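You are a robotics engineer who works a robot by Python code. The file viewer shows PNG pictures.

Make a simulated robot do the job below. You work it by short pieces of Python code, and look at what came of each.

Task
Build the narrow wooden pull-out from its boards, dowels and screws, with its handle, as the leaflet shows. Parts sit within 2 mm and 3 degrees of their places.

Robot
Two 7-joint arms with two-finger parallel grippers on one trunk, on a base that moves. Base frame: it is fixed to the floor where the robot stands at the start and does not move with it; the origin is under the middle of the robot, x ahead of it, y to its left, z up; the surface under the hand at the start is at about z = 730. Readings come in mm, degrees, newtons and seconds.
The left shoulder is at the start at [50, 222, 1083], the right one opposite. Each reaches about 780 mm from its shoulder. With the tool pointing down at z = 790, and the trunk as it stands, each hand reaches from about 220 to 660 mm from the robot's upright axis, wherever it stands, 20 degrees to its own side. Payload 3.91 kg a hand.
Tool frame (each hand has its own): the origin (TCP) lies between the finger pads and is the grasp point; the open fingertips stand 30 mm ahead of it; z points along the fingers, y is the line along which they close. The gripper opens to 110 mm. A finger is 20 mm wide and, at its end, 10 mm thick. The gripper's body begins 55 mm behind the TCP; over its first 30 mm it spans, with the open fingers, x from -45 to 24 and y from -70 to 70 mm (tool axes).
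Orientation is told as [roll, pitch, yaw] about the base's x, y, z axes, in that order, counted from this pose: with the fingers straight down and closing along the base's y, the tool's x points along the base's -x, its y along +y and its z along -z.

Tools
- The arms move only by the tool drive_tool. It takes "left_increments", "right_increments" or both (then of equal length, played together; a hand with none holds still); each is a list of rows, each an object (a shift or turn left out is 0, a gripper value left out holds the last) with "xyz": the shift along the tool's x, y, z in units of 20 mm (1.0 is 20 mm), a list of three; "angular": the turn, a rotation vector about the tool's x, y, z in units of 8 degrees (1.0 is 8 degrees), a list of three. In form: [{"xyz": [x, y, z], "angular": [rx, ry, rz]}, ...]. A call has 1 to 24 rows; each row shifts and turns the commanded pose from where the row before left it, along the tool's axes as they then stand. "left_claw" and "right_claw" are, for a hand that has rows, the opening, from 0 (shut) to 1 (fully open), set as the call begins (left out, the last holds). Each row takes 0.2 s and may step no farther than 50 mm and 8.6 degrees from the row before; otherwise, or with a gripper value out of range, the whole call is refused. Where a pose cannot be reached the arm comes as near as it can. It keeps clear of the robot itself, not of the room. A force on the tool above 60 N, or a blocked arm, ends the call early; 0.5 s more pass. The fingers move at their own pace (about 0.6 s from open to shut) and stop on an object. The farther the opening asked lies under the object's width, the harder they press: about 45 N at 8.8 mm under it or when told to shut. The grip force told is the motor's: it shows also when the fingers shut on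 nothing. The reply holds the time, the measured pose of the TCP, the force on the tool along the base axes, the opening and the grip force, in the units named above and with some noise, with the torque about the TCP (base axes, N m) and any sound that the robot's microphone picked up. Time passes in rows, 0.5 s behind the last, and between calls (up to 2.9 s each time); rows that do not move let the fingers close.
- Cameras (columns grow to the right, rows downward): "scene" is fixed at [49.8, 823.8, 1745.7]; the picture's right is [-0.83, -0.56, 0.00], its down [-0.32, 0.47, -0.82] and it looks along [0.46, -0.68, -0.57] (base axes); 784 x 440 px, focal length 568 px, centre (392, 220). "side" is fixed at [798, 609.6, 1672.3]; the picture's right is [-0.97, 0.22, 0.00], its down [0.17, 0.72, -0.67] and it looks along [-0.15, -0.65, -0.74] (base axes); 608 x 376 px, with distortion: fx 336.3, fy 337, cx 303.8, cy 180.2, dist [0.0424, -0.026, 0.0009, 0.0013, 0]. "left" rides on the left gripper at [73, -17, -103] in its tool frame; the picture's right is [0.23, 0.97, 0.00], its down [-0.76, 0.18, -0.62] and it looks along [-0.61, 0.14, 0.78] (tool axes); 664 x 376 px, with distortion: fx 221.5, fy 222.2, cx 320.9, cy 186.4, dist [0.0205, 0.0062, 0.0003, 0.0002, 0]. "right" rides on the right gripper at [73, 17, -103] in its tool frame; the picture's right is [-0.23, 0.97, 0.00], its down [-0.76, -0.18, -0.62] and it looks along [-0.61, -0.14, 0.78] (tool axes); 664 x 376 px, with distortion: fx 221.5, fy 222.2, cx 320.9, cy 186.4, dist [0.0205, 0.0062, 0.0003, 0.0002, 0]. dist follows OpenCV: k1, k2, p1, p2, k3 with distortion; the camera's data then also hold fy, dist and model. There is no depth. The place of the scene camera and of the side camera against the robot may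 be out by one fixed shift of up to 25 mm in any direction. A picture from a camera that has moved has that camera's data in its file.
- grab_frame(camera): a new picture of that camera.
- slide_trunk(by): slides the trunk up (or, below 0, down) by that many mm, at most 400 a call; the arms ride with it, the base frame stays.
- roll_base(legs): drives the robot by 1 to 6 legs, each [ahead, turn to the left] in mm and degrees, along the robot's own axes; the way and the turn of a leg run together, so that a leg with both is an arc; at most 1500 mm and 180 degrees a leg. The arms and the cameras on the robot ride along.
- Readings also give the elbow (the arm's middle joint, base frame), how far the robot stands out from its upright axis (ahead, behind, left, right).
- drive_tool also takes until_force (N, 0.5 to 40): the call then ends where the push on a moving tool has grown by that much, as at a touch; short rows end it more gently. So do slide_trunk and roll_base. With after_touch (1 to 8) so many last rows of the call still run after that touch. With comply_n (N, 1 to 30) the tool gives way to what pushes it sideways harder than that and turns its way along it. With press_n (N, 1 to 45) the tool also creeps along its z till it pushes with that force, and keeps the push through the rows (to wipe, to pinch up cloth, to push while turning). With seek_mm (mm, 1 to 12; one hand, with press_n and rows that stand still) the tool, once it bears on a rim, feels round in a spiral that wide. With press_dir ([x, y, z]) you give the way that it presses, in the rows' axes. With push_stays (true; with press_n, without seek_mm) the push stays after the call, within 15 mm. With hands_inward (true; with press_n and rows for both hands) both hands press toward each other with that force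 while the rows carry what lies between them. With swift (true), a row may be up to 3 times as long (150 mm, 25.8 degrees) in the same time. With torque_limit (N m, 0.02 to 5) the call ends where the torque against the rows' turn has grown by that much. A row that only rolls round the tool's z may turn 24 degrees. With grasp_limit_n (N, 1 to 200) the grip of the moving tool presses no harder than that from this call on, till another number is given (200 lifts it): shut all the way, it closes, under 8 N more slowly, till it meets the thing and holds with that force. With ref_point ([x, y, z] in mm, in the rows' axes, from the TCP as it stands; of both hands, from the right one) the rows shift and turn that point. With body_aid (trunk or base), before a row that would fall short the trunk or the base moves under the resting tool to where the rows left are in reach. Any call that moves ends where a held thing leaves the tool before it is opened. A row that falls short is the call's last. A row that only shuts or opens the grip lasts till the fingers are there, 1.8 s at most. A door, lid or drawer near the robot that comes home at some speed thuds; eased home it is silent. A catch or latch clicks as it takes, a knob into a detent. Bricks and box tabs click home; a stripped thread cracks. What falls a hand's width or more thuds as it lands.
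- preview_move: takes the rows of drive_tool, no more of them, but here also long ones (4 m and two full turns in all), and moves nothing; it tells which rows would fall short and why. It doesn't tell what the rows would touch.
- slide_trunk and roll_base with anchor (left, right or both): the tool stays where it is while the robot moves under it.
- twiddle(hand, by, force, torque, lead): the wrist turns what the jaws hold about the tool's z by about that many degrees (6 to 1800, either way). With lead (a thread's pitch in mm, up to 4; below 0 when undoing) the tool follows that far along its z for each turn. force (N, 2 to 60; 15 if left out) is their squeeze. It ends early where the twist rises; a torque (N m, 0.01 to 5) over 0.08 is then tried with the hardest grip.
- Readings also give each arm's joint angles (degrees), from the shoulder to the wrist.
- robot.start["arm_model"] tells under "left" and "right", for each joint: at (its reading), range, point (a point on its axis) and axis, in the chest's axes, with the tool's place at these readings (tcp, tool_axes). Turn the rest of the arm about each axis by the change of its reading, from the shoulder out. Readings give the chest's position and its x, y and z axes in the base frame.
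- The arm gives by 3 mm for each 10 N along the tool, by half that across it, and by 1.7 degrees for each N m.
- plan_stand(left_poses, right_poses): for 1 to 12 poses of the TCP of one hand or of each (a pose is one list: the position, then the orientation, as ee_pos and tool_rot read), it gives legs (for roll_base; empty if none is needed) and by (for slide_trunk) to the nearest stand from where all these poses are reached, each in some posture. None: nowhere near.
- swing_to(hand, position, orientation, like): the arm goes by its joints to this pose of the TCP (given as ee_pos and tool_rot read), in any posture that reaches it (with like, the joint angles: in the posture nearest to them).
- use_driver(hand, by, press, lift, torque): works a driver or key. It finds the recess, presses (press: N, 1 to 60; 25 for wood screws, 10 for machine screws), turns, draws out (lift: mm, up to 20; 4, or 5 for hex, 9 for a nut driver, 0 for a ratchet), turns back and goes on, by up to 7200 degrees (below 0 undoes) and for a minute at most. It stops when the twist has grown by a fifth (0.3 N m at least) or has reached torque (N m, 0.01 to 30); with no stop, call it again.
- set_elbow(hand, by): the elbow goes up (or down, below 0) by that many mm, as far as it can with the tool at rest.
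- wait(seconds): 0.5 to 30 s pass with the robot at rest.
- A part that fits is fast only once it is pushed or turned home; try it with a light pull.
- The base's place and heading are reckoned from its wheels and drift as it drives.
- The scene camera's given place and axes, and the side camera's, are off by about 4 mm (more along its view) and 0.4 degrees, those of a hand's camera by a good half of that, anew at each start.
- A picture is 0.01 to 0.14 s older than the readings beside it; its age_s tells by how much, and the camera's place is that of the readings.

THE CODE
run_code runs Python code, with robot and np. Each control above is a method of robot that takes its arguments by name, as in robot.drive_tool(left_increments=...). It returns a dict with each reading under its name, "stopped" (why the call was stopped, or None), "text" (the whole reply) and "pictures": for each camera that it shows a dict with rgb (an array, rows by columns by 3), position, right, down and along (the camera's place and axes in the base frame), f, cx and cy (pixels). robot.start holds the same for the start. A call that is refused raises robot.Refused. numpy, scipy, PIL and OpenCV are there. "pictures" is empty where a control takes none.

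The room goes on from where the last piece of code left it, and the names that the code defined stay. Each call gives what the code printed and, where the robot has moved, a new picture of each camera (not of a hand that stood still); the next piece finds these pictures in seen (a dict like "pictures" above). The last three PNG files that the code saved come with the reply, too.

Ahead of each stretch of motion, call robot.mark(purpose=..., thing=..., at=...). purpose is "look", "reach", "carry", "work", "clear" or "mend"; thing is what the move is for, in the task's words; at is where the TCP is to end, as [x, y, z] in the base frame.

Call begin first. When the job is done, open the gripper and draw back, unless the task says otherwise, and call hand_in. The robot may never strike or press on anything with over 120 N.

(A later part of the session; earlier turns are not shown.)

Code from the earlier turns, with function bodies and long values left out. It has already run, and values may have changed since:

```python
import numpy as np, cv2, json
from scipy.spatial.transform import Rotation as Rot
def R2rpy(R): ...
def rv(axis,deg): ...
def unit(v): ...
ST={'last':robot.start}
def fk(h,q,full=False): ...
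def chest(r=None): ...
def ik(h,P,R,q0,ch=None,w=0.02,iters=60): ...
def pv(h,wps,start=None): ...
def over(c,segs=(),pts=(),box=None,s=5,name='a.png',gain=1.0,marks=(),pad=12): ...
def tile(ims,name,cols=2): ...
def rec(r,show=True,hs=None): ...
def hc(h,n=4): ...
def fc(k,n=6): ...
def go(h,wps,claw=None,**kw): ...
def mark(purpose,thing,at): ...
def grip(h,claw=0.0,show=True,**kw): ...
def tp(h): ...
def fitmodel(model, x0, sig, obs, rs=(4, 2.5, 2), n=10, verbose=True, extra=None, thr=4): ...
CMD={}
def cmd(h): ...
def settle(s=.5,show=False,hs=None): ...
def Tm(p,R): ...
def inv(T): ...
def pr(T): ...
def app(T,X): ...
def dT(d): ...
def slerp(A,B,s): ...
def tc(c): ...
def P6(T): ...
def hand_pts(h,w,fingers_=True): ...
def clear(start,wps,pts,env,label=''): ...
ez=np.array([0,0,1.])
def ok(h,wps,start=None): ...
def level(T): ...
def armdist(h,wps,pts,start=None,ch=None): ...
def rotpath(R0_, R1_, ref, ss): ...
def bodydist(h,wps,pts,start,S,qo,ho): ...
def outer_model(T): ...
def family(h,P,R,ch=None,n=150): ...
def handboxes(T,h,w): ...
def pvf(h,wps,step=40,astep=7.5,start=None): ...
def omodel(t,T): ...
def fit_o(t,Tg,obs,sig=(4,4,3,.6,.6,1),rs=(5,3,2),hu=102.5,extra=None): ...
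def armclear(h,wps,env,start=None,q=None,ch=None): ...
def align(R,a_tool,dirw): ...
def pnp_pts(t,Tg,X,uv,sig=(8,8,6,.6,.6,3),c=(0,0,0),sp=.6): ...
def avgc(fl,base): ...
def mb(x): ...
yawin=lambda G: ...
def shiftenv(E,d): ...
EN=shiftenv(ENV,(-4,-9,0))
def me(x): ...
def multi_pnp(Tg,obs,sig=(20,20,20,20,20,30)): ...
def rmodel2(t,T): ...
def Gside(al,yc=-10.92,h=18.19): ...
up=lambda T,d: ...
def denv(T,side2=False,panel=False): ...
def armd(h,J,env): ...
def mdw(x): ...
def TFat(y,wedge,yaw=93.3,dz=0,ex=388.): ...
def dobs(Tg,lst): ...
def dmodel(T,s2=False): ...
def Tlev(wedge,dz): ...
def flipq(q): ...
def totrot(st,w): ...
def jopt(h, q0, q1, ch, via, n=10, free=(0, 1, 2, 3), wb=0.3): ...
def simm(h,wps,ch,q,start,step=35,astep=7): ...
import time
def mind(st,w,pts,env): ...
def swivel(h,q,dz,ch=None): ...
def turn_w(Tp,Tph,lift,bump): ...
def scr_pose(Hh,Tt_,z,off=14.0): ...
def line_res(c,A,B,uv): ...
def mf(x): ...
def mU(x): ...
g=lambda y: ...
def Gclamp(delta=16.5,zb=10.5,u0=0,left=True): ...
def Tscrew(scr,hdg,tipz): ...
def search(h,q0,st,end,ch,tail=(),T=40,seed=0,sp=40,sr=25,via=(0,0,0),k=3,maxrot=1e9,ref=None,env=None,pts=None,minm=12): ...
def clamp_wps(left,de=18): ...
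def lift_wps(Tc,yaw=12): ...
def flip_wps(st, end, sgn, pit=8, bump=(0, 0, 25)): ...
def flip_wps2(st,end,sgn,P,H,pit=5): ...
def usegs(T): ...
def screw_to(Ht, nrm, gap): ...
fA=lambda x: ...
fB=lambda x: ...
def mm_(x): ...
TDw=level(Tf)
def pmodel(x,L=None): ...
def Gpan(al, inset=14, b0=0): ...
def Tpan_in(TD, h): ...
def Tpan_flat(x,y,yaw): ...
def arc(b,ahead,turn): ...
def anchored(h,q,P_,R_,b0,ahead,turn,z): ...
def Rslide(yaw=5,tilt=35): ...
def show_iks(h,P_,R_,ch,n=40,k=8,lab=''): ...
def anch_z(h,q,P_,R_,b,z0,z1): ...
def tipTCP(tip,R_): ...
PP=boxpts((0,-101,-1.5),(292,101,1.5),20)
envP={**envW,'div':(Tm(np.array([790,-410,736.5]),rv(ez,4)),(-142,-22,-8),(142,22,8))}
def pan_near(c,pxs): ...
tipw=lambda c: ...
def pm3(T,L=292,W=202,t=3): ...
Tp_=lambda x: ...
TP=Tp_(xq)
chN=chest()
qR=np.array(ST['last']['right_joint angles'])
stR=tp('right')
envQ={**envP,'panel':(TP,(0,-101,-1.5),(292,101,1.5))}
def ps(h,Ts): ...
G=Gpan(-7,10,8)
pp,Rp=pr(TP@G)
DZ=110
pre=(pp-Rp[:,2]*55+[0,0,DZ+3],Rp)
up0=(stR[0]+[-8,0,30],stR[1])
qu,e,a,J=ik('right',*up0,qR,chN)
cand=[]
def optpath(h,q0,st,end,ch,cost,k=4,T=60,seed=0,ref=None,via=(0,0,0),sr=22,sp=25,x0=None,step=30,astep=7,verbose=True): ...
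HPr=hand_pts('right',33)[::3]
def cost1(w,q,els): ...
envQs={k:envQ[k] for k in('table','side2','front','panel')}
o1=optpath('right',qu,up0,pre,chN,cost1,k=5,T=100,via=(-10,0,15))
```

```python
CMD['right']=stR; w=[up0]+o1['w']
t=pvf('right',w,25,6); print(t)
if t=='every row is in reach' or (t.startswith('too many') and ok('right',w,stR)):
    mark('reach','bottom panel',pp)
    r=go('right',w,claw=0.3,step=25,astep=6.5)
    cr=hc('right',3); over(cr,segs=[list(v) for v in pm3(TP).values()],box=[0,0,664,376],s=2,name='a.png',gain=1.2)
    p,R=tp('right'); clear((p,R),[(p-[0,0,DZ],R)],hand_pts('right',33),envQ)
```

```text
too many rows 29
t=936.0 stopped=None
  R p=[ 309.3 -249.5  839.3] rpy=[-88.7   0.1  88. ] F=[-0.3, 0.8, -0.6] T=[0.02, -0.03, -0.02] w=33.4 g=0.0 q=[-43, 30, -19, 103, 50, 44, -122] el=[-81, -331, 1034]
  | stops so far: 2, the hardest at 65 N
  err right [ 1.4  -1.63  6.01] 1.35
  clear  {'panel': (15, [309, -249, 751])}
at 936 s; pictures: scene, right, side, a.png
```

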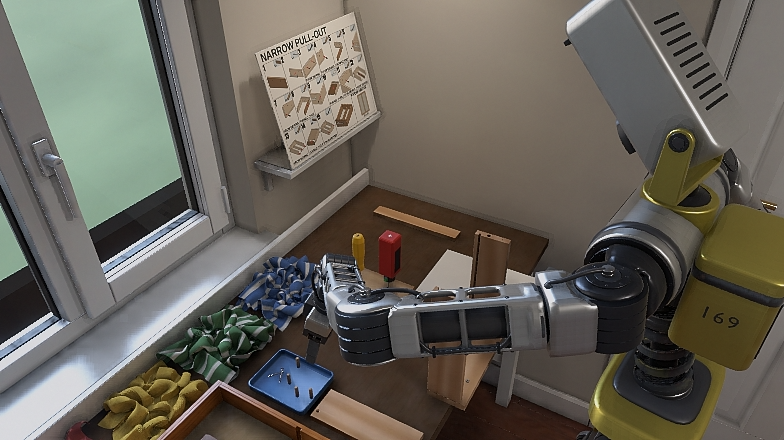

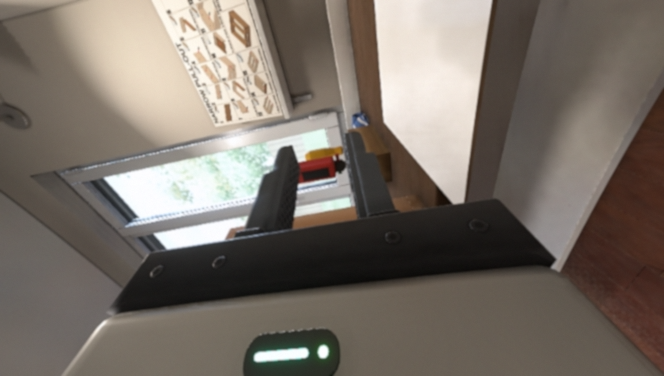

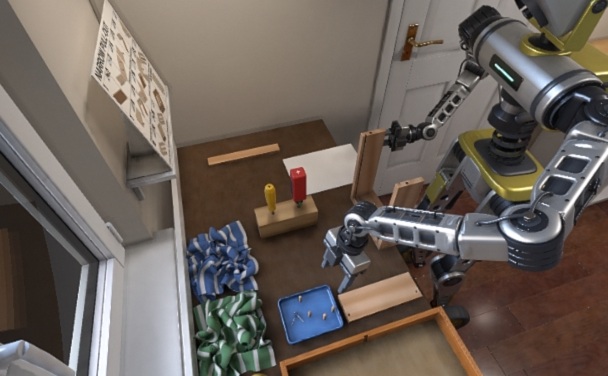

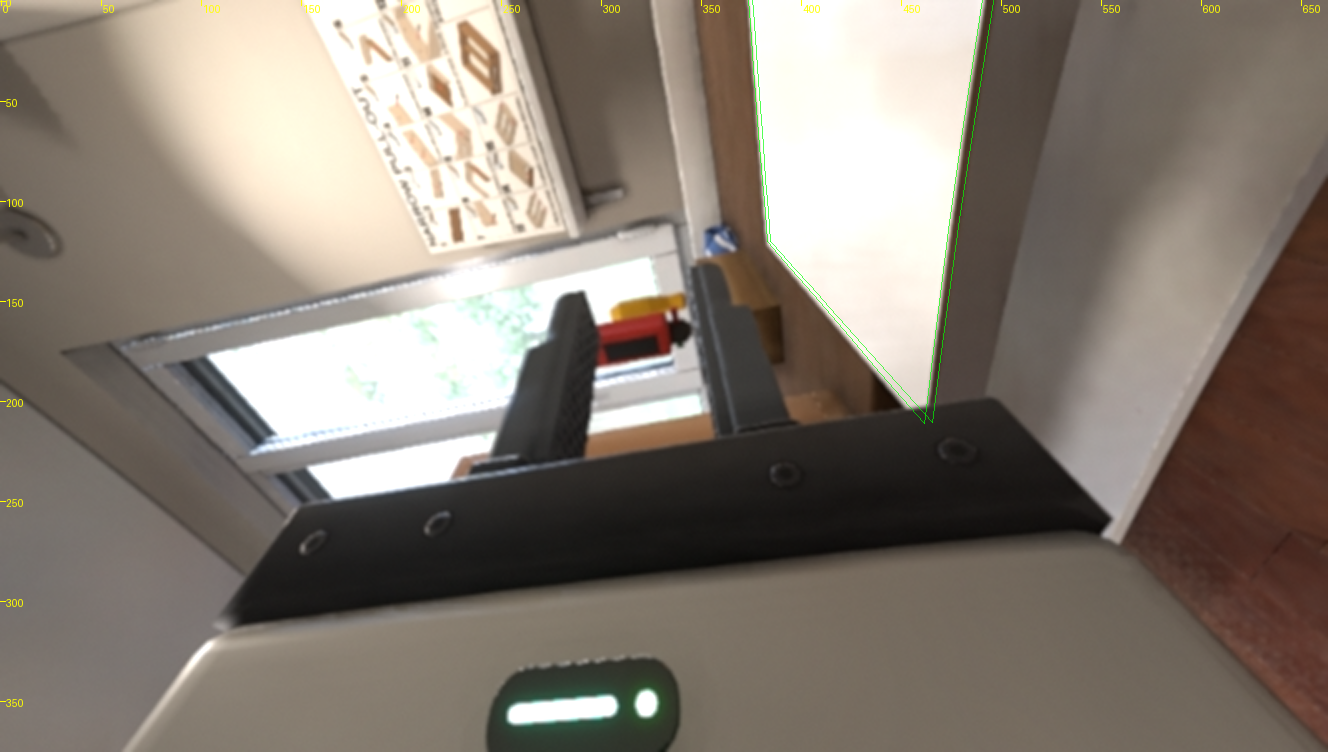

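```python
r=rec(robot.slide_trunk(by=-106,anchor='left')); CMD.clear()
cr=hc('right',4); Tt=Tm(*cr['tcp']); tr=tc(cr)
T0_=inv(Tt)@TP
xx=fitmodel(lambda x:pm3(TP@dT(x)),np.zeros(6),[4,4,4,.3,.3,.5],[(cr,'near',(.3,.75)),(cr,'nearb',(.3,.75))],rs=(5,3,2))
over(cr,segs=[list(v) for v in pm3(TP@dT(xx)).values()],box=[200,0,464,240],s=4,name='a.png',gain=1.6)
print(P6(TP@dT(xx)))
```

```text
t=938.1 stopped=None
  L p=[620.  240.9 891.5] rpy=[  0.4 -14.9  15.5] F=[-0.4, 0.6, 0.5] T=[-0.02, -0.01, 0.03] w=65.9 g=0.1 q=[92, 44, -103, 87, 78, -72, 66] el=[364, 419, 1134]
  R p=[ 307.8 -250.8  734.7] rpy=[-88.8   0.1  88.1] F=[0.0, -0.7, 0.1] T=[-0.02, -0.03, 0.0] w=33.4 g=0.1 q=[-43, 31, -20, 103, 51, 44, -122] el=[-79, -336, 926]
  | stops so far: 2, the hardest at 65 N
fit [3.63 0.   0.99 0.08 0.   0.03] [('near', 10, 0.19, 0.34), ('nearb', 7, -0.28, 0.08)]
[360.05894017037735, -261.4044373066597, 733.3154354535961, 179.91621692981383, -0.00434406804122583, -174.8168642617188]
at 938 s; pictures: scene, right, side, a.png
```

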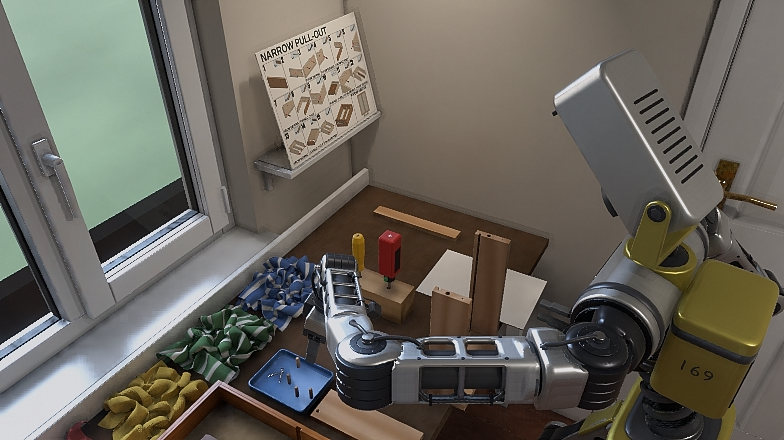

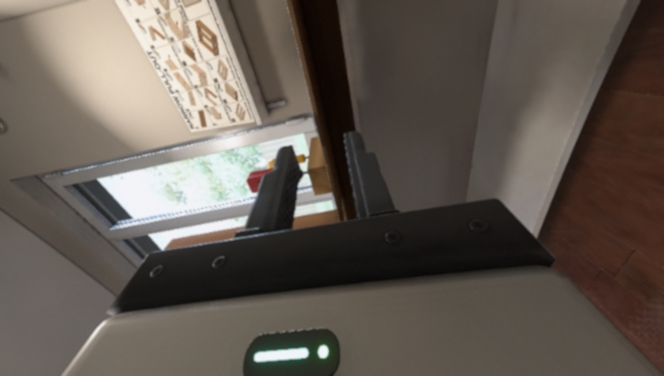

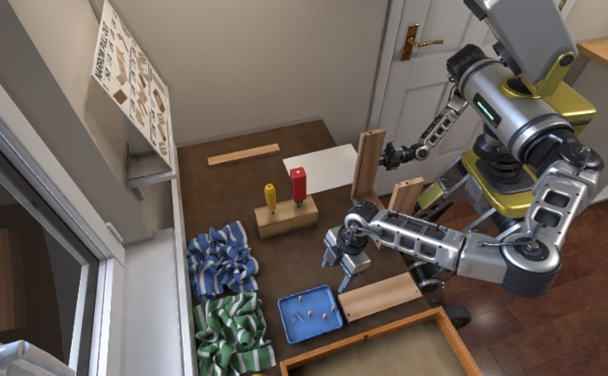

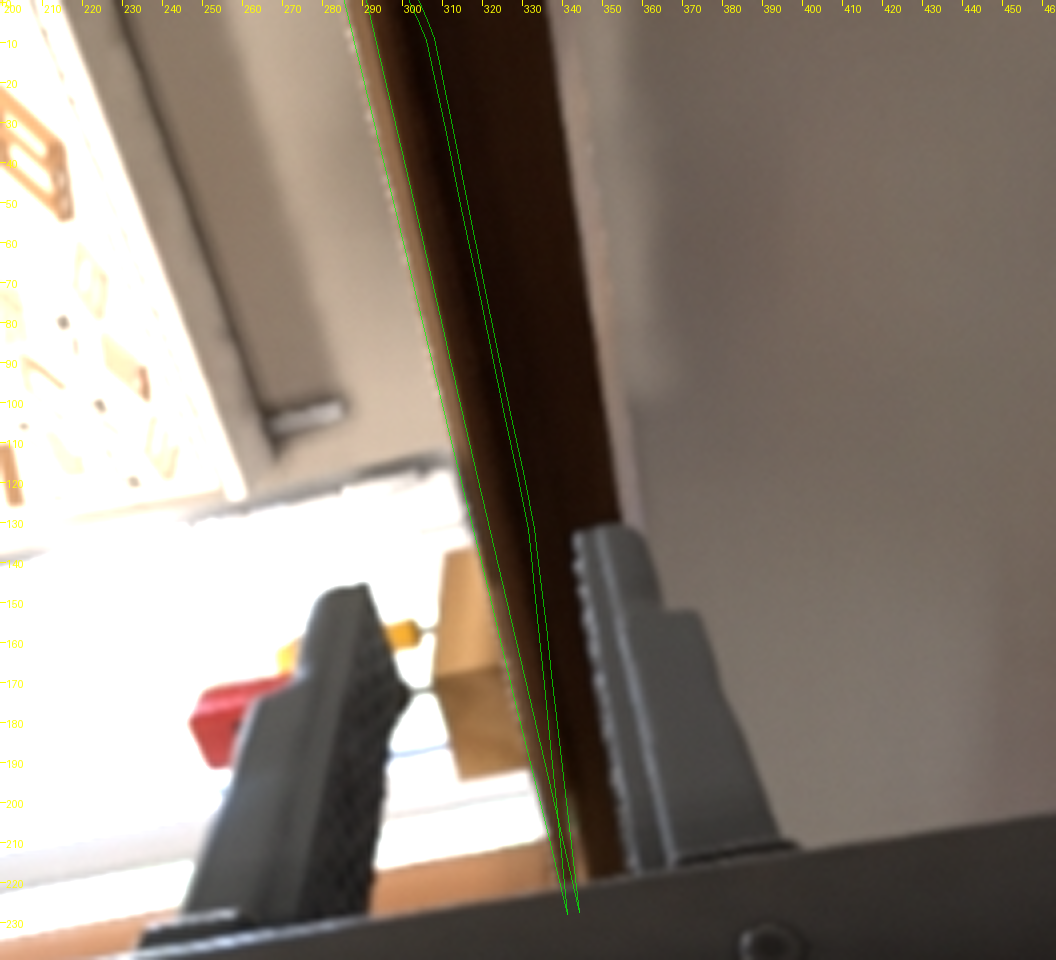

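```python
TP[2,3]=733.2; TP[0,3]+=1; pp,Rp=pr(TP@G)
assert ok('right',[(pp,Rp)],cmd('right'))
r=go('right',[(pp,Rp)],step=12,until_force=6)
if not r['stopped']:
    r=grip('right',0.0)
cr=hc('right',4); over(cr,segs=[list(v) for v in pm3(TP).values()],box=[200,0,464,240],s=4,name='a.png',gain=1.6)
```

```text
t=940.9 stopped=None
  R p=[ 368.4 -250.7  731. ] rpy=[-89.9   0.   88.3] F=[-0.1, -0.1, -1.0] T=[0.0, -0.02, -0.01] w=33.4 g=0.0 q=[-33, 28, -19, 99, 52, 38, -122] el=[-44, -324, 895]
  | stops so far: 2, the hardest at 65 N
  err right [-1.77 -2.17  2.16] 0.17
t=941.5 stopped=None
  R p=[ 368.5 -250.5  731.6] rpy=[-90.   -0.   88.3] F=[0.8, 0.2, 2.1] T=[0.03, -0.02, 0.0] w=2.5 g=45.1 q=[-33, 28, -19, 99, 52, 38, -122] el=[-44, -324, 895]
  | stops so far: 2, the hardest at 65 N
at 941 s; pictures: scene, right, side, a.png
```

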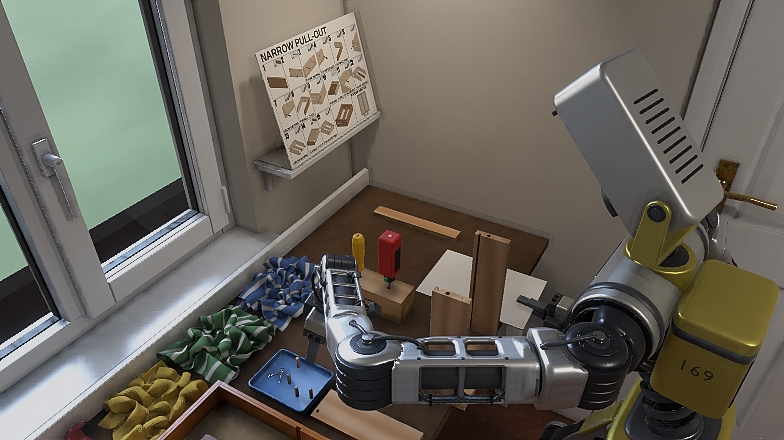

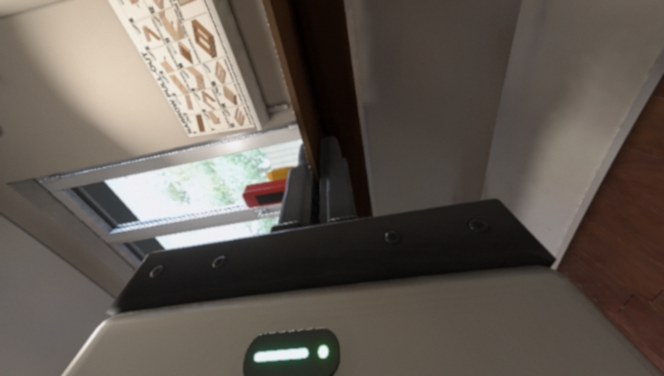

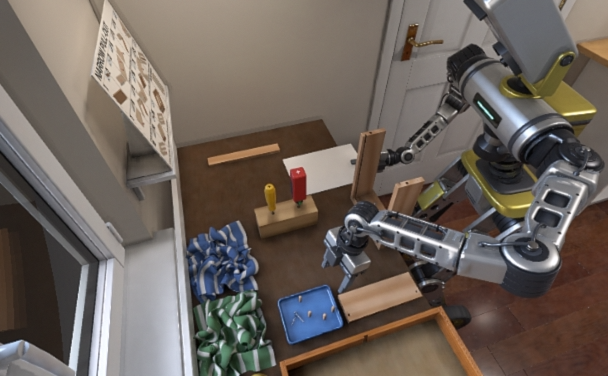

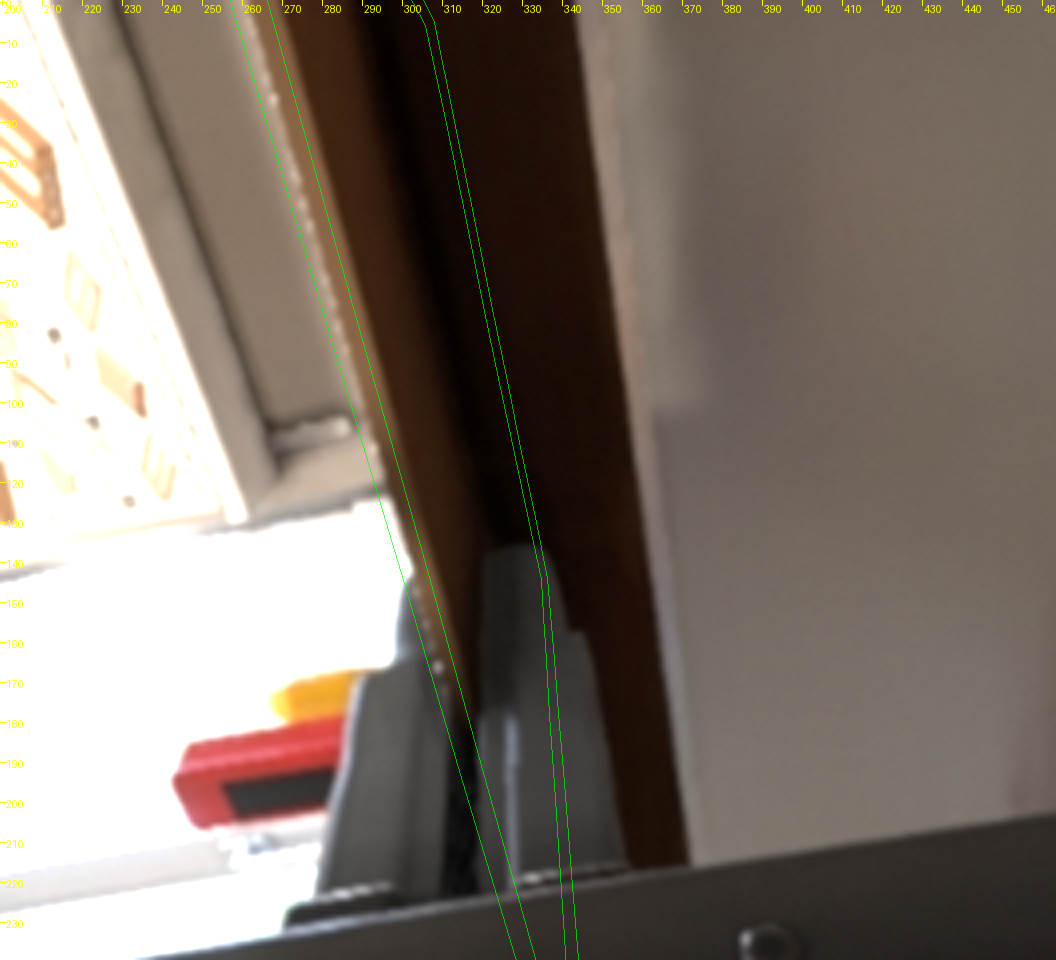

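```python
G_P=inv(Tm(*tp('right')))@TP; G_P[1,3]=0; print(G_P.round(2))
mark('carry','bottom panel',pr(Tpan_in(TDw,-286)@G)[0])
r=rec(robot.slide_trunk(by=106,anchor='left')); CMD.clear(); print(chest()[0])
settle(0.5,True,['right'])
cr=hc('right',4); cs=fc('scene'); cd=fc('side'); TPh=Tm(*cr['tcp'])@G_P
sg=[list(v) for v in pm3(TPh).values()]
over(cr,segs=sg,box=[200,0,464,240],s=4,name='a.png',gain=1.6)
tile([over(cs,segs=sg,box=[400,200,580,310],s=5,name=None),over(cd,segs=sg,box=[250,100,430,210],s=5,name=None)],'b.png')
```

```text
[[ -0.12  -0.99  -0.    11.56]
 [ -0.     0.    -1.     0.  ]
 [  0.99  -0.12  -0.   -10.75]
 [  0.     0.     0.     1.  ]]
t=943.6 stopped=None
  L p=[620.9 240.6 889.5] rpy=[  0.4 -14.9  15.5] F=[0.4, -0.2, 0.0] T=[0.0, -0.02, 0.03] w=65.9 g=0.0 q=[81, 39, -107, 78, 72, -60, 67] el=[375, 399, 1190]
  R p=[ 367.1 -252.3  836.7] rpy=[-89.8   0.2  88.2] F=[-0.1, -0.5, -1.6] T=[-0.01, 0.16, 0.0] w=2.5 g=45.1 q=[-33, 29, -20, 99, 52, 38, -123] el=[-43, -329, 1005]
  | stops so far: 2, the hardest at 65 N
[  58.1   23.3 1235.9]
t=944.1 stopped=None
  R p=[ 367.3 -252.2  836.8] rpy=[-89.8   0.2  88.2] F=[-0.4, -0.3, -1.3] T=[0.0, 0.18, -0.03] w=2.5 g=44.9 q=[-33, 28, -20, 99, 53, 38, -123] el=[-43, -329, 1005]
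  | stops so far: 2, the hardest at 65 N
at 944 s; pictures: scene, right, side, a.png, b.png
```

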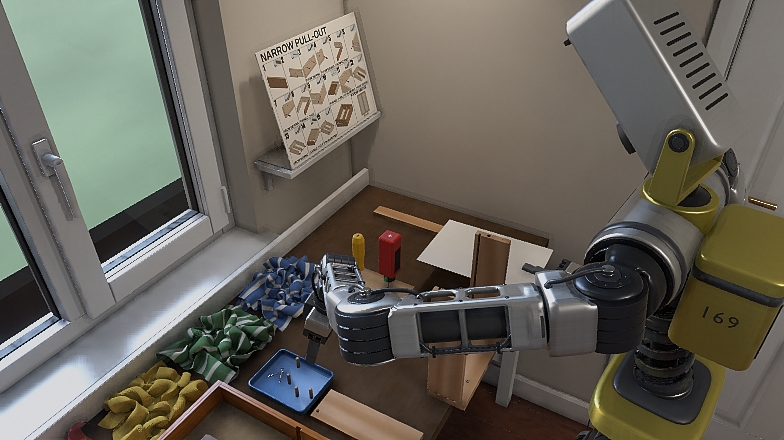

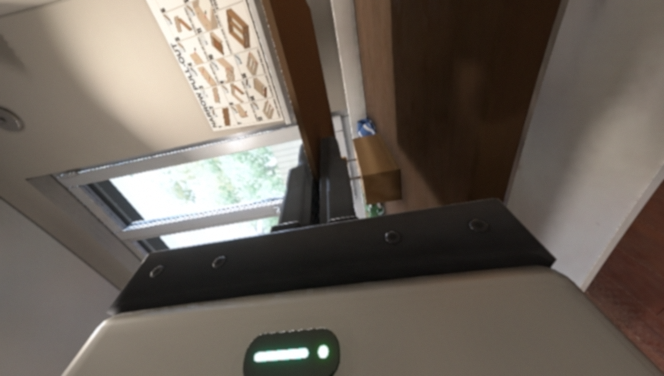

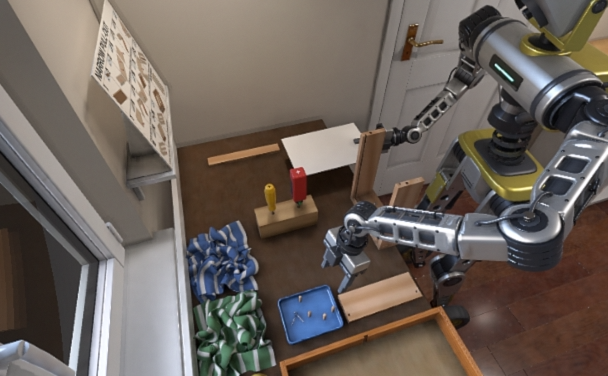

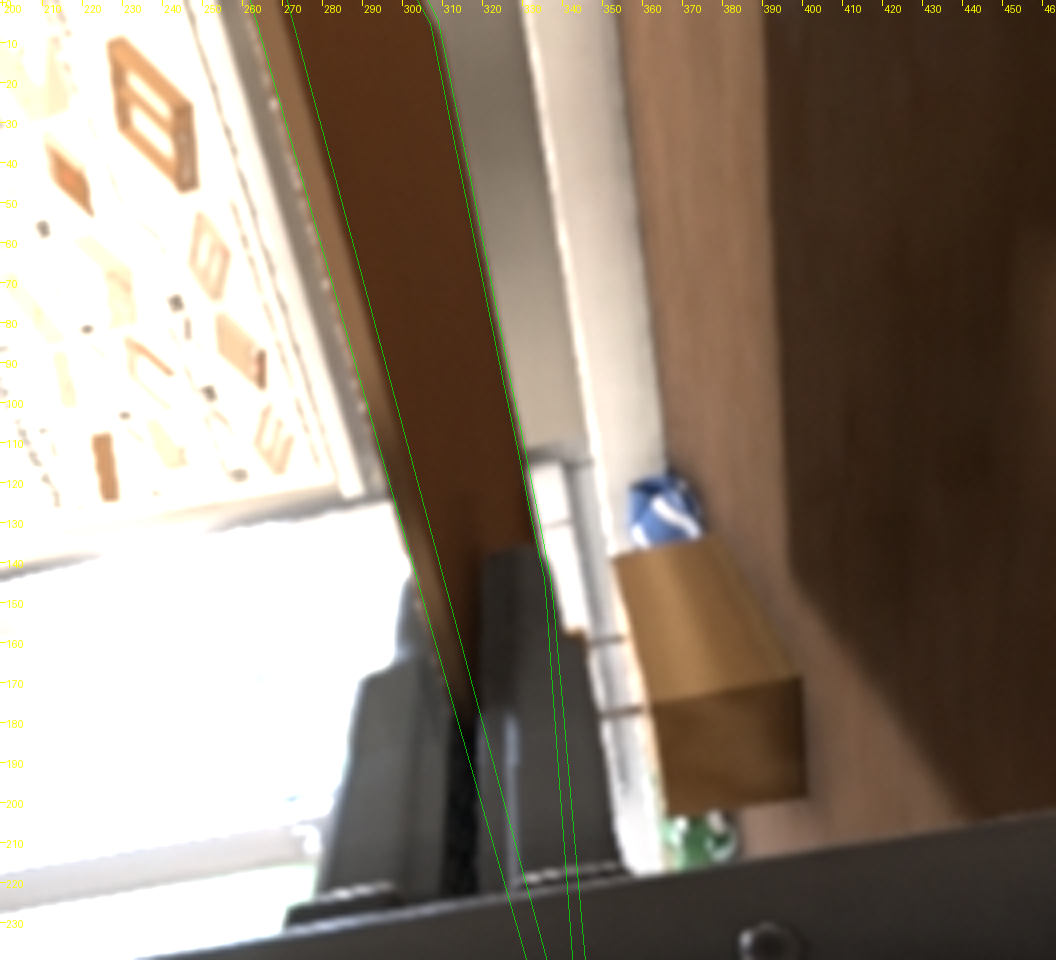

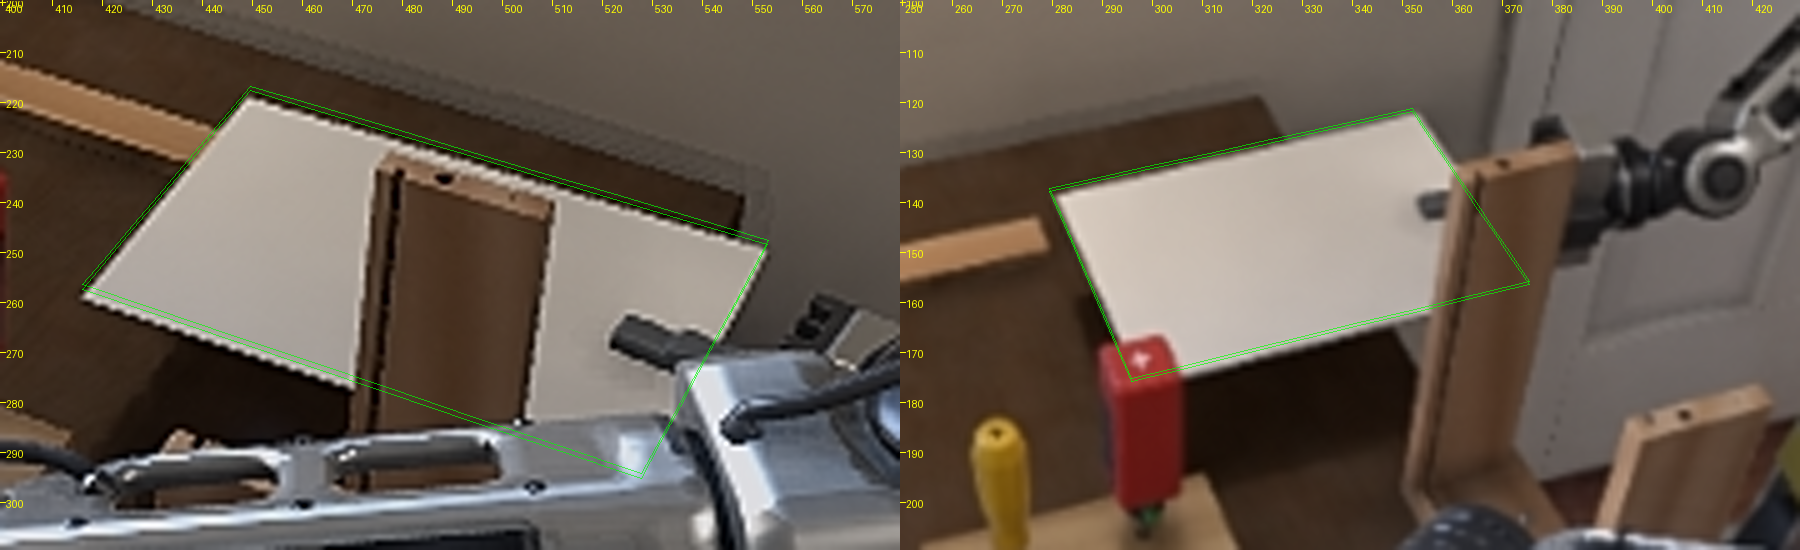

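```python
chN=chest(); qR=np.array(ST['last']['right_joint angles']); stR=tp('right'); PPt=app(G_P,PP)
endP=pr(Tpan_in(TDw,25)@inv(G_P)); print(endP[0],R2rpy(endP[1]))
show_iks('right',*endP,chN,lab='hover',k=6)
ptsF=np.vstack([app(G_P,np.array([[a,b,0] for a in np.linspace(0,292,13) for b in(-101,101)]+[[a,b,0] for a in(0,292,200,100) for b in np.linspace(-101,101,9)])),hand_pts('right',3)[::5]])
envF3={k:envP[k] for k in('table','wall','block','yellow','red','side1','side2')}
envF3['head']=(Tm(chN[0],chN[1]),(-150,-130,80),(230,130,480)); envF3['chest']=(Tm(chN[0],chN[1]),(-150,-290,-110),(130,290,110))
def cost2(w,q,els): return max(0,24-mind(stR,w,ptsF,envF3))*8+max(0,-470-els[:,1].min())*3
ax_=Rot.from_matrix(endP[1]@stR[1].T).as_rotvec(); print(ax_)
o2=optpath('right',qR,stR,endP,chN,cost2,k=7,T=200,ref=(1,0,-1),via=(0,-130,60),sr=25,sp=40,step=40,astep=9)
w=o2['w']
for P_,R_ in w: print('   ',P_.round(),'far end',(P_+R_@app(G_P,[292,0,0])).round(),'n',(R_@G_P[:3,2]).round(1))
clear(stR,w,np.vstack([PPt,hand_pts('right',3)]),{**envP,'head':envF3['head'],'chest':envF3['chest']})
```

```text
[ 435.03    3.03 1328.95] [  0.01   6.85 -87.26]
hover
    8 [122, 12, -78, 78, -58, 107, -20] [337, -262, 1396]
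    10 [124, 12, -80, 78, -57, 105, -21] [333, -263, 1402]
    21 [141, 12, -105, 78, 143, -92, 147] [280, -256, 1462]
    24 [143, 11, -108, 78, -35, 91, -35] [273, -253, 1468]
[-2.19 -0.14  2.2 ]
opt 576 399 (213, 671) [ 118.   11.  -71.   78.  117. -111.  162.] 0.0 2 [ 348. -257. 1379.] ymin -384.0
    [ 427. -267.  908.] far end [ 703. -276.  861.] n [ 0.1 -0.4  0.9]
    [ 466. -267.  989.] far end [ 733. -261.  905.] n [ 0.2 -0.6  0.7]
    [ 487. -253. 1073.] far end [ 740. -214.  958.] n [ 0.3 -0.8  0.5]
    [ 494. -225. 1154.] far end [ 724. -158. 1009.] n [ 0.4 -0.9  0.3]
    [ 489. -185. 1227.] far end [ 689. -113. 1044.] n [ 0.4 -0.9  0. ]
    [ 476. -133. 1284.] far end [ 635.  -88. 1058.] n [ 0.1 -1.  -0.1]
    [ 457.  -70. 1320.] far end [ 545.  -65. 1054.] n [-0.5 -0.8 -0.2]
    [ 435.    3. 1329.] far end [ 435.   13. 1049.] n [-1. -0.  0.]
  clear  {'red': (58, [483, -159, 1255]), 'side1': (23, [437, -4, 1328]), 'side2': (25, [435, 3, 1329]), 'head': (38, [478, -140, 1277])}
at 944 s; pictures: none, as the robot has not moved
```

```python
def cost2(w,q,els): return max(0,24-mind(stR,w,ptsF,envF3))*8+max(0,-470-els[:,1].min())*3+(300 if q[5]<0 else 0)
o3=optpath('right',qR,stR,endP,chN,cost2,k=7,T=240,ref=(-1,0,1),via=(20,-170,70),sr=25,sp=40,step=40,astep=9)
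w=o3['w']
for P_,R_ in w: print('   ',P_.round(),'far end',(P_+R_@app(G_P,[292,0,0])).round(),'n',(R_@G_P[:3,2]).round(1))
clear(stR,w,np.vstack([PPt,hand_pts('right',3)]),{**envP,'head':envF3['head'],'chest':envF3['chest']})
print(armdist('right',w,PPt),bodydist('right',w,PPt,stR,chN,ST['last']['left_joint angles'],'left'))
print(pv('right',w,stR))
```

```text
opt 1176 313 (189, 617) [ 149.    8. -118.   78.  -26.   88.  -41.] 0.0 21 [ 251. -239. 1486.] ymin -469.0
    [ 428. -247.  934.] far end [ 699. -194.  982.] n [-0.2  0.2  1. ]
    [ 470. -224. 1013.] far end [ 719. -118. 1083.] n [-0.4  0.3  0.9]
    [ 494. -187. 1077.] far end [ 709.  -22. 1151.] n [-0.5  0.3  0.8]
    [ 504. -143. 1132.] far end [ 670.   76. 1186.] n [-0.7  0.3  0.7]
    [ 501.  -96. 1180.] far end [ 612.  161. 1184.] n [-0.8  0.3  0.5]
    [ 487.  -53. 1226.] far end [ 546.  207. 1140.] n [-0.9  0.3  0.3]
    [ 464.  -18. 1274.] far end [ 486.  173. 1070.] n [-1.   0.2  0. ]
    [ 435.    3. 1329.] far end [ 435.   13. 1049.] n [-1. -0.  0.]
  clear  {'red': (25, [433, -244, 944]), 'side1': (24, [455, -11, 1292]), 'side2': (18, [437, 2, 1325])}
174.00694478989635 {'upper': 203, 'fore': 43, 'hand': 49, 'trunk': 350, 'head': 247}
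every row is in reach
at 944 s; pictures: scene, side
```

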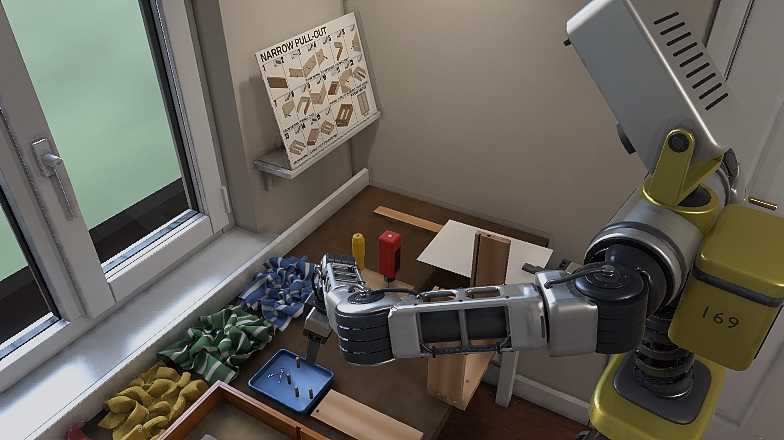

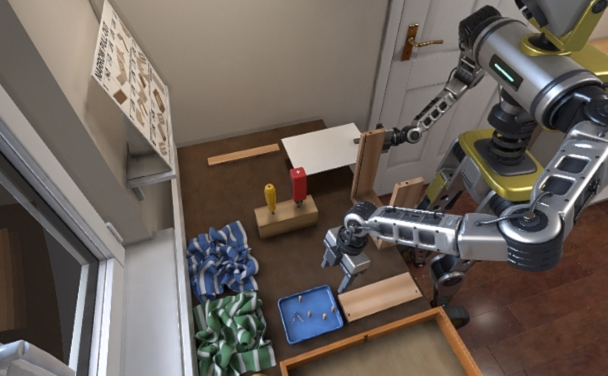

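```python
def segbox(A,B,r):
    z=unit(B-A); x=unit(np.cross(z,[0.3,0.2,1])); return (Tm(A,np.stack([x,np.cross(z,x),z],1)),(-r,-r,-r*.7),(r,r,np.linalg.norm(B-A)+r*.7))
def armenv(h,q=None,ch=None,r=60,w=66):
    ch=ch or chest(); q=ST['last'][h+'_joint angles'] if q is None else q; P_,R_,J,_=fk(h,q,True); J=J@ch[1].T+ch[0]
    E={h+'_up':segbox(J[1],J[3],r),h+'_fore':segbox(J[3],J[5],r)}; E.update(handboxes(Tm(ch[1]@P_+ch[0],ch[1]@R_),h,w)); return E
LE=armenv('left',r=75)
envF4={k:envF3[k] for k in('wall','side1','side2','head')}; envF4['red']=(EN['red'][0],np.array(EN['red'][1])-15,np.array(EN['red'][2])+15); envF4['yellow']=EN['yellow']; envF4['lf']=LE['left_fore']; envF4['lb']=LE['left_body']
endP=pr(Tpan_in(TDw,30)@inv(G_P))
def cost2(w,q,els): return max(0,28-mind(stR,w,ptsF,envF4))*8+max(0,-465-els[:,1].min())*3+(300 if q[5]<0 else 0)
o4=optpath('right',qR,stR,endP,chN,cost2,k=7,T=280,ref=(-1,0,1),via=(20,-170,70),sr=25,sp=40,step=40,astep=9,seed=3)
w=o4['w']
for P_,R_ in w: print('   ',P_.round(),'far end',(P_+R_@app(G_P,[292,0,0])).round(),'n',(R_@G_P[:3,2]).round(1))
clear(stR,w,np.vstack([PPt,hand_pts('right',3)]),{**envP,'head':envF3['head'],'chest':envF3['chest']})
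print(armdist('right',w,PPt),bodydist('right',w,PPt,stR,chN,ST['last']['left_joint angles'],'left'))
print(pv('right',w,stR))
```

```text
opt 1344 329 (207, 608) [132.  13. -92.  77. -47.  99. -27.] 0.0 16 [ 307. -262. 1434.] ymin -463.0
    [ 429. -240.  936.] far end [ 699. -208. 1002.] n [-0.2  0.   1. ]
    [ 463. -217. 1026.] far end [ 712. -138. 1127.] n [-0.4  0.   0.9]
    [ 477. -186. 1106.] far end [ 684.  -43. 1229.] n [-0.5 -0.   0.9]
    [ 475. -149. 1176.] far end [ 614.   57. 1305.] n [-0.6 -0.1  0.8]
    [ 464. -110. 1234.] far end [ 518.  146. 1335.] n [-0.7 -0.1  0.7]
    [ 450.  -69. 1280.] far end [ 431.  210. 1290.] n [-0.9 -0.1  0.5]
    [ 438.  -31. 1314.] far end [ 393.  198. 1160.] n [-1.  -0.   0.2]
    [ 435.    3. 1334.] far end [ 435.   13. 1054.] n [-1. -0.  0.]
  clear  {'red': (45, [417, -242, 916]), 'side1': (30, [435, 3, 1334]), 'side2': (25, [465, -213, 1036])}
153.5141536805654 {'upper': 140, 'fore': 103, 'hand': 164, 'trunk': 332, 'head': 231}
every row is in reach
at 944 s; pictures: scene, side
```

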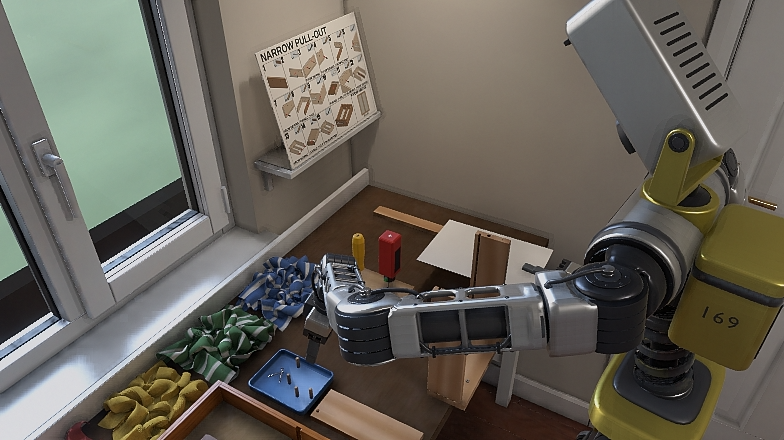

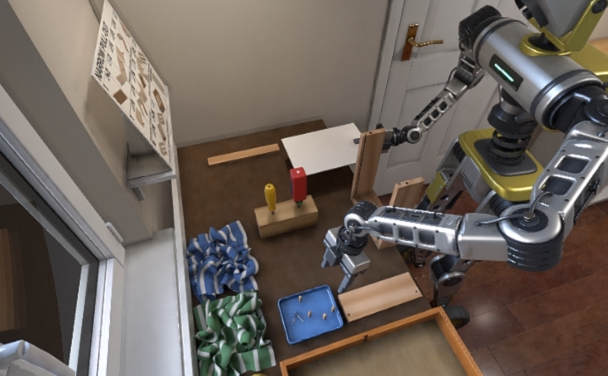

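```python
def cem(mk,n,h,q0,st,ch,cost,T=100,seed=0,x0=None,s0=1,step=40,astep=9):
    rng=np.random.default_rng(seed)
    def ev(x):
        w=mk(x); q,e,mm,els=simm(h,w,ch,q0,st,step,astep); tr_=totrot(st,w)
        return tr_[0]+tr_[1]/5+e*10+max(0,15-mm)*4+cost(w,q,els),dict(w=w,q=q,e=e,mm=mm,els=els,tr=tr_,x=x)
    t0=time.time(); mu=np.zeros(n) if x0 is None else np.array(x0); sg=np.ones(n)*s0; best=ev(mu); k=0
    while time.time()-t0<T:
        P=[ev(mu+sg*rng.normal(size=n)) for _ in range(24)]+[best]; k+=24; P.sort(key=lambda p:p[0]); best=P[0]
        X=np.array([p[1]['x'] for p in P[:6]]); mu=X.mean(0); sg=.6*sg+.4*np.maximum(X.std(0)*1.2,.08)
    o=best[1]; print('cem',k,round(best[0]),o['tr'],o['q'].round(),round(o['e'],1),round(o['mm']),o['els'][-1].round(),'ymin',o['els'][:,1].min().round()); return o
chN=chest(); qR=np.array(ST['last']['right_joint angles']); stR=tp('right')
Rp0=stR[1]@G_P[:3,:3]; Rp1=endP[1]@G_P[:3,:3]; y0=np.degrees(np.arctan2(Rp0[1,0],Rp0[0,0])); y1=182.75
def mkP(x):
    w=[]
    for s in np.linspace(0,1,10)[1:-1]:
        th=90*(s+(.35+.3*x[0])*s*(1-s)*2); ps_=y0+(y1-y0)*(s+(-.25+.3*x[1])*s*(1-s)*2); ro=np.clip(x[2],-1.5,1.5)*15*4*s*(1-s)
        Rpn=rv(ez,ps_)@rv([0,1,0],th)@rv([1,0,0],ro)
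        c=np.array([20,-170,70])+x[3:6]*40; d=x[6:9]*25
        w.append((stR[0]+(endP[0]-stR[0])*s+c*4*s*(1-s)+d*10*s*(1-s)*(s-.5),Rpn@G_P[:3,:3].T))
    return w+[endP]
envF4['table']=envP['table']
o5=cem(mkP,9,'right',qR,stR,chN,cost2,T=200)
w=o5['w']
for P_,R_ in w: print('   ',P_.round(),'far end',(P_+R_@app(G_P,[292,0,0])).round(),'n',(R_@G_P[:3,2]).round(1),'bz',round((R_@G_P[:3,1])[2],2))
clear(stR,w,np.vstack([PPt,hand_pts('right',3)]),{**envP,'head':envF3['head'],'chest':envF3['chest']})
print(armdist('right',w,PPt),bodydist('right',w,PPt,stR,chN,ST['last']['left_joint angles'],'left'))
print(pv('right',w,stR))
```

```text
cem 912 617 (198, 744) [ 140.   11. -104.   77.  -38.   94.  -33.] 0.0 21 [ 282. -255. 1460.] ymin -473.0
    [ 468. -268.  851.] far end [ 675. -102.  760.] n [0.2 0.2 0.9] bz -0.01
    [ 528. -270.  892.] far end [606. -56. 728.] n [0.2 0.6 0.8] bz -0.02
    [ 557. -259.  953.] far end [535. -81. 738.] n [-0.2  0.8  0.6] bz -0.02
    [ 560. -237. 1027.] far end [ 496. -125.  779.] n [-0.5  0.7  0.5] bz -0.02
    [ 544. -205. 1107.] far end [ 482. -147.  840.] n [-0.8  0.5  0.3] bz -0.01
    [ 517. -164. 1185.] far end [ 476. -138.  909.] n [-0.9  0.3  0.2] bz -0.0
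    [ 485. -115. 1253.] far end [ 466. -102.  974.] n [-1.   0.1  0.1] bz -0.0
    [ 456.  -59. 1305.] far end [ 451.  -48. 1026.] n [-1.  0.  0.] bz -0.0
    [ 435.    3. 1334.] far end [ 435.   13. 1054.] n [-1. -0.  0.] bz 0.0
  clear  {'table': (-4, [528, -270, 892]), 'block': (-30, [460, -267, 850]), 'red': (3, [417, -260, 844]), 'front': (-5, [554, -260, 948]), 'side1': (25, [442, -18, 1324]), 'side2': (-1, [552, -261, 942])}
164.60525275520044 {'upper': 269, 'fore': 177, 'hand': 180, 'trunk': 349, 'head': 244}
every row is in reach
at 944 s; pictures: scene, side
```

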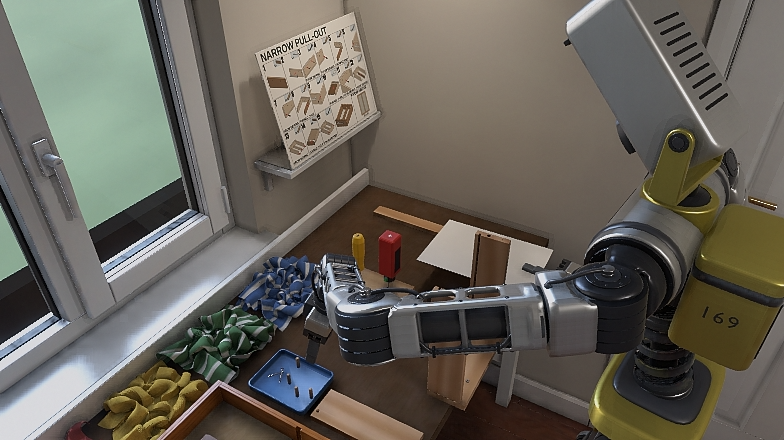

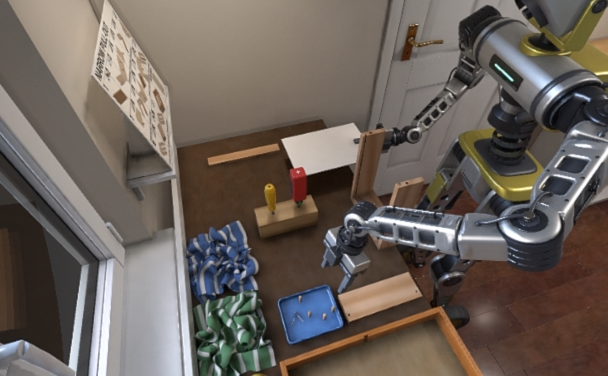

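```python
from scipy.interpolate import CubicSpline
K=np.array([[*stR[0],0,y0],[415,-285,1010,14,12],[455,-285,1170,40,45],[475,-225,1295,65,100],[460,-115,1342,82,152],[*endP[0],90,y1]])
def mkP(x):
    Kx=K.copy(); t=np.linspace(0,1,6); B1=(4*t*(1-t))[:,None]; B2=(10*t*(1-t)*(t-.5))[:,None]
    Kx+=B1*x[:5]*[25,25,25,10,12]+B2*x[5:10]*[18,18,18,7,9]; cs_=CubicSpline(t,Kx); w=[]
    for s in np.linspace(0,1,11)[1:-1]:
        k=cs_(s); Rpn=rv(ez,k[4])@rv([0,1,0],k[3])@rv([1,0,0],np.clip(x[10],-2,2)*10*4*s*(1-s)); w.append((k[:3],Rpn@G_P[:3,:3].T))
    return w+[endP]
envF4['block']=EN['block']
def cost2(w,q,els): return max(0,28-mind(stR,w,ptsF,envF4))*12+max(0,-465-els[:,1].min())*3+(300 if q[5]<0 else 0)
w=mkP(np.zeros(11)); q,e,mm,els=simm('right',w,chN,qR,stR); print(totrot(stR,w),q.round(),e,mm,els[:,1].min(),mind(stR,w,ptsF,envF4))
o5=cem(mkP,11,'right',qR,stR,chN,cost2,T=170,s0=.7)
w=o5['w']
for P_,R_ in w: print('   ',P_.round(),'far end',(P_+R_@app(G_P,[292,0,0])).round(),'n',(R_@G_P[:3,2]).round(1),'bz',round((R_@G_P[:3,1])[2],2))
clear(stR,w,np.vstack([PPt,hand_pts('right',3)]),{**envP,'head':envF3['head'],'chest':envF3['chest']})
print(armdist('right',w,PPt),bodydist('right',w,PPt,stR,chN,ST['last']['left_joint angles'],'left'))
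print(pv('right',w,stR))
```

```text
(205, 734) [ 108.   11.  -56.   92.  109. -113. -170.] 87.36018369690544 2.0 -431.1867254311595 -3.2471555908739447
cem 528 1553 (196, 656) [ 108.   11.  -56.   92.  109. -113. -170.] 87.4 2 [ 367. -260. 1336.] ymin -403.0
    [ 399. -257.  928.] far end [ 678. -234.  939.] n [-0.   0.1  1. ] bz -0.06
    [ 424. -257. 1014.] far end [ 699. -203. 1004.] n [0.  0.1 1. ] bz -0.11
    [ 443. -248. 1093.] far end [ 697. -143. 1039.] n [0.1 0.2 1. ] bz -0.14
    [ 456. -229. 1166.] far end [ 654.  -63. 1057.] n [0.2 0.4 0.9] bz -0.15
    [ 464. -196. 1232.] far end [ 566.    6. 1067.] n [0.1 0.6 0.8] bz -0.13
    [ 464. -154. 1283.] far end [ 466.   30. 1072.] n [-0.2  0.7  0.6] bz -0.1
    [ 456. -106. 1313.] far end [ 398.   18. 1068.] n [-0.5  0.7  0.5] bz -0.07
    [ 444.  -58. 1328.] far end [ 380.    1. 1062.] n [-0.8  0.5  0.3] bz -0.03
    [ 435.  -19. 1333.] far end [ 398.    1. 1056.] n [-1.   0.2  0.1] bz -0.01
    [ 435.    3. 1334.] far end [ 435.   13. 1054.] n [-1. -0.  0.] bz 0.0
  clear  {'red': (47, [418, -257, 992]), 'side1': (30, [435, 3, 1334]), 'side2': (29, [435, -8, 1333]), 'chest': (36, [435, -252, 1059])}
103.11456470114715 {'upper': 269, 'fore': 166, 'hand': 166, 'trunk': 266, 'head': 244}
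right hand would fall short: row 9, 10 (row 9: joint 6, 7 at its end (1 is at the shoulder); short by 24.0 mm and 13.0 degrees; another posture of the arm reaches the last pose; with body_aid the robot looks for a place from which the rows are in reach)
at 944 s; pictures: scene, side
```

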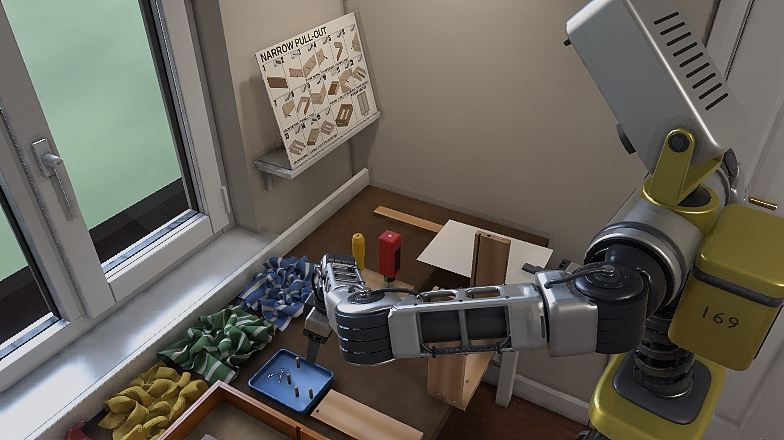

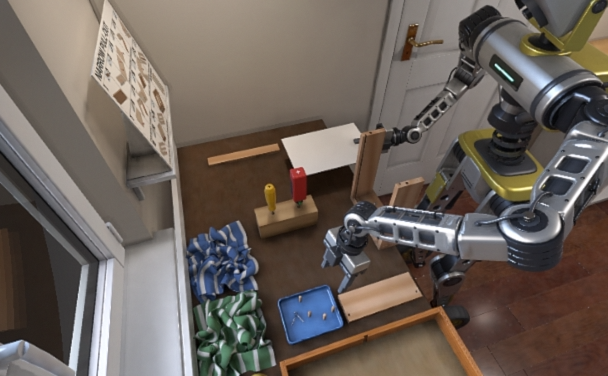

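```python
def bzmax(w): return max(abs((R_@G_P[:3,1])[2]) for _,R_ in w)
def cost3(w,q,els): return max(0,28-mind(stR,w,ptsF,envF4))*10+max(0,-465-els[:,1].min())*3+(300 if q[5]<0 else 0)+max(0,bzmax(w)-.55)*150
print(bzmax(o4['w']),bzmax(o3['w']))
o6=optpath('right',qR,stR,endP,chN,cost3,k=7,T=230,ref=(-1,0,1),via=(20,-170,70),sr=25,sp=40,step=40,astep=9,seed=5,x0=o4['x'])
w=o6['w']
for P_,R_ in w: print('   ',P_.round(),'far end',(P_+R_@app(G_P,[292,0,0])).round(),'n',(R_@G_P[:3,2]).round(1),'bz',round((R_@G_P[:3,1])[2],2))
clear(stR,w,np.vstack([PPt,hand_pts('right',3)]),{**envP,'head':envF3['head'],'chest':envF3['chest']})
print(armdist('right',w,PPt),bodydist('right',w,PPt,stR,chN,ST['last']['left_joint angles'],'left'))
print(pv('right',w,stR))
for st_ in ((25,5),(22,5.5),(40,7.5)):
    q,e,mm,els=simm('right',w,chN,qR,stR,*st_); print(q.round(),round(e,1),round(mm))
```

```text
0.8778358541354293 0.9064895432022998
opt 1032 347 (218, 637) [131.  13. -90.  77. -48. 100. -26.] 0.0 15 [ 310. -263. 1430.] ymin -463.0
    [ 435. -246.  936.] far end [ 692. -201. 1039.] n [-0.4 -0.1  0.9] bz 0.05
    [ 482. -224. 1023.] far end [ 712. -135. 1156.] n [-0.4 -0.2  0.9] bz -0.01
    [ 509. -190. 1100.] far end [ 705.  -32. 1221.] n [-0.4 -0.2  0.9] bz -0.12
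    [ 518. -149. 1165.] far end [ 647.   82. 1259.] n [-0.4 -0.2  0.9] bz -0.23
    [ 513. -104. 1221.] far end [ 541.  170. 1273.] n [-0.4 -0.1  0.9] bz -0.38
    [ 496.  -61. 1267.] far end [ 421.  207. 1242.] n [-0.6 -0.1  0.8] bz -0.55
    [ 469.  -24. 1305.] far end [ 352.  171. 1141.] n [-0.8 -0.   0.6] bz -0.56
    [ 435.    3. 1334.] far end [ 435.   13. 1054.] n [-1. -0.  0.] bz 0.0
  clear  {'red': (45, [411, -249, 900]), 'side1': (30, [435, 3, 1334]), 'side2': (25, [439, 0, 1331])}
151.63762243682967 {'upper': 136, 'fore': 115, 'hand': 179, 'trunk': 264, 'head': 244}
every row is in reach
[131.  13. -90.  77. -49. 100. -26.] 0.0 15
[131.  13. -90.  77. -49. 100. -26.] 0.0 15
[131.  13. -90.  77. -49. 100. -26.] 0.0 15
at 944 s; pictures: scene, side
```

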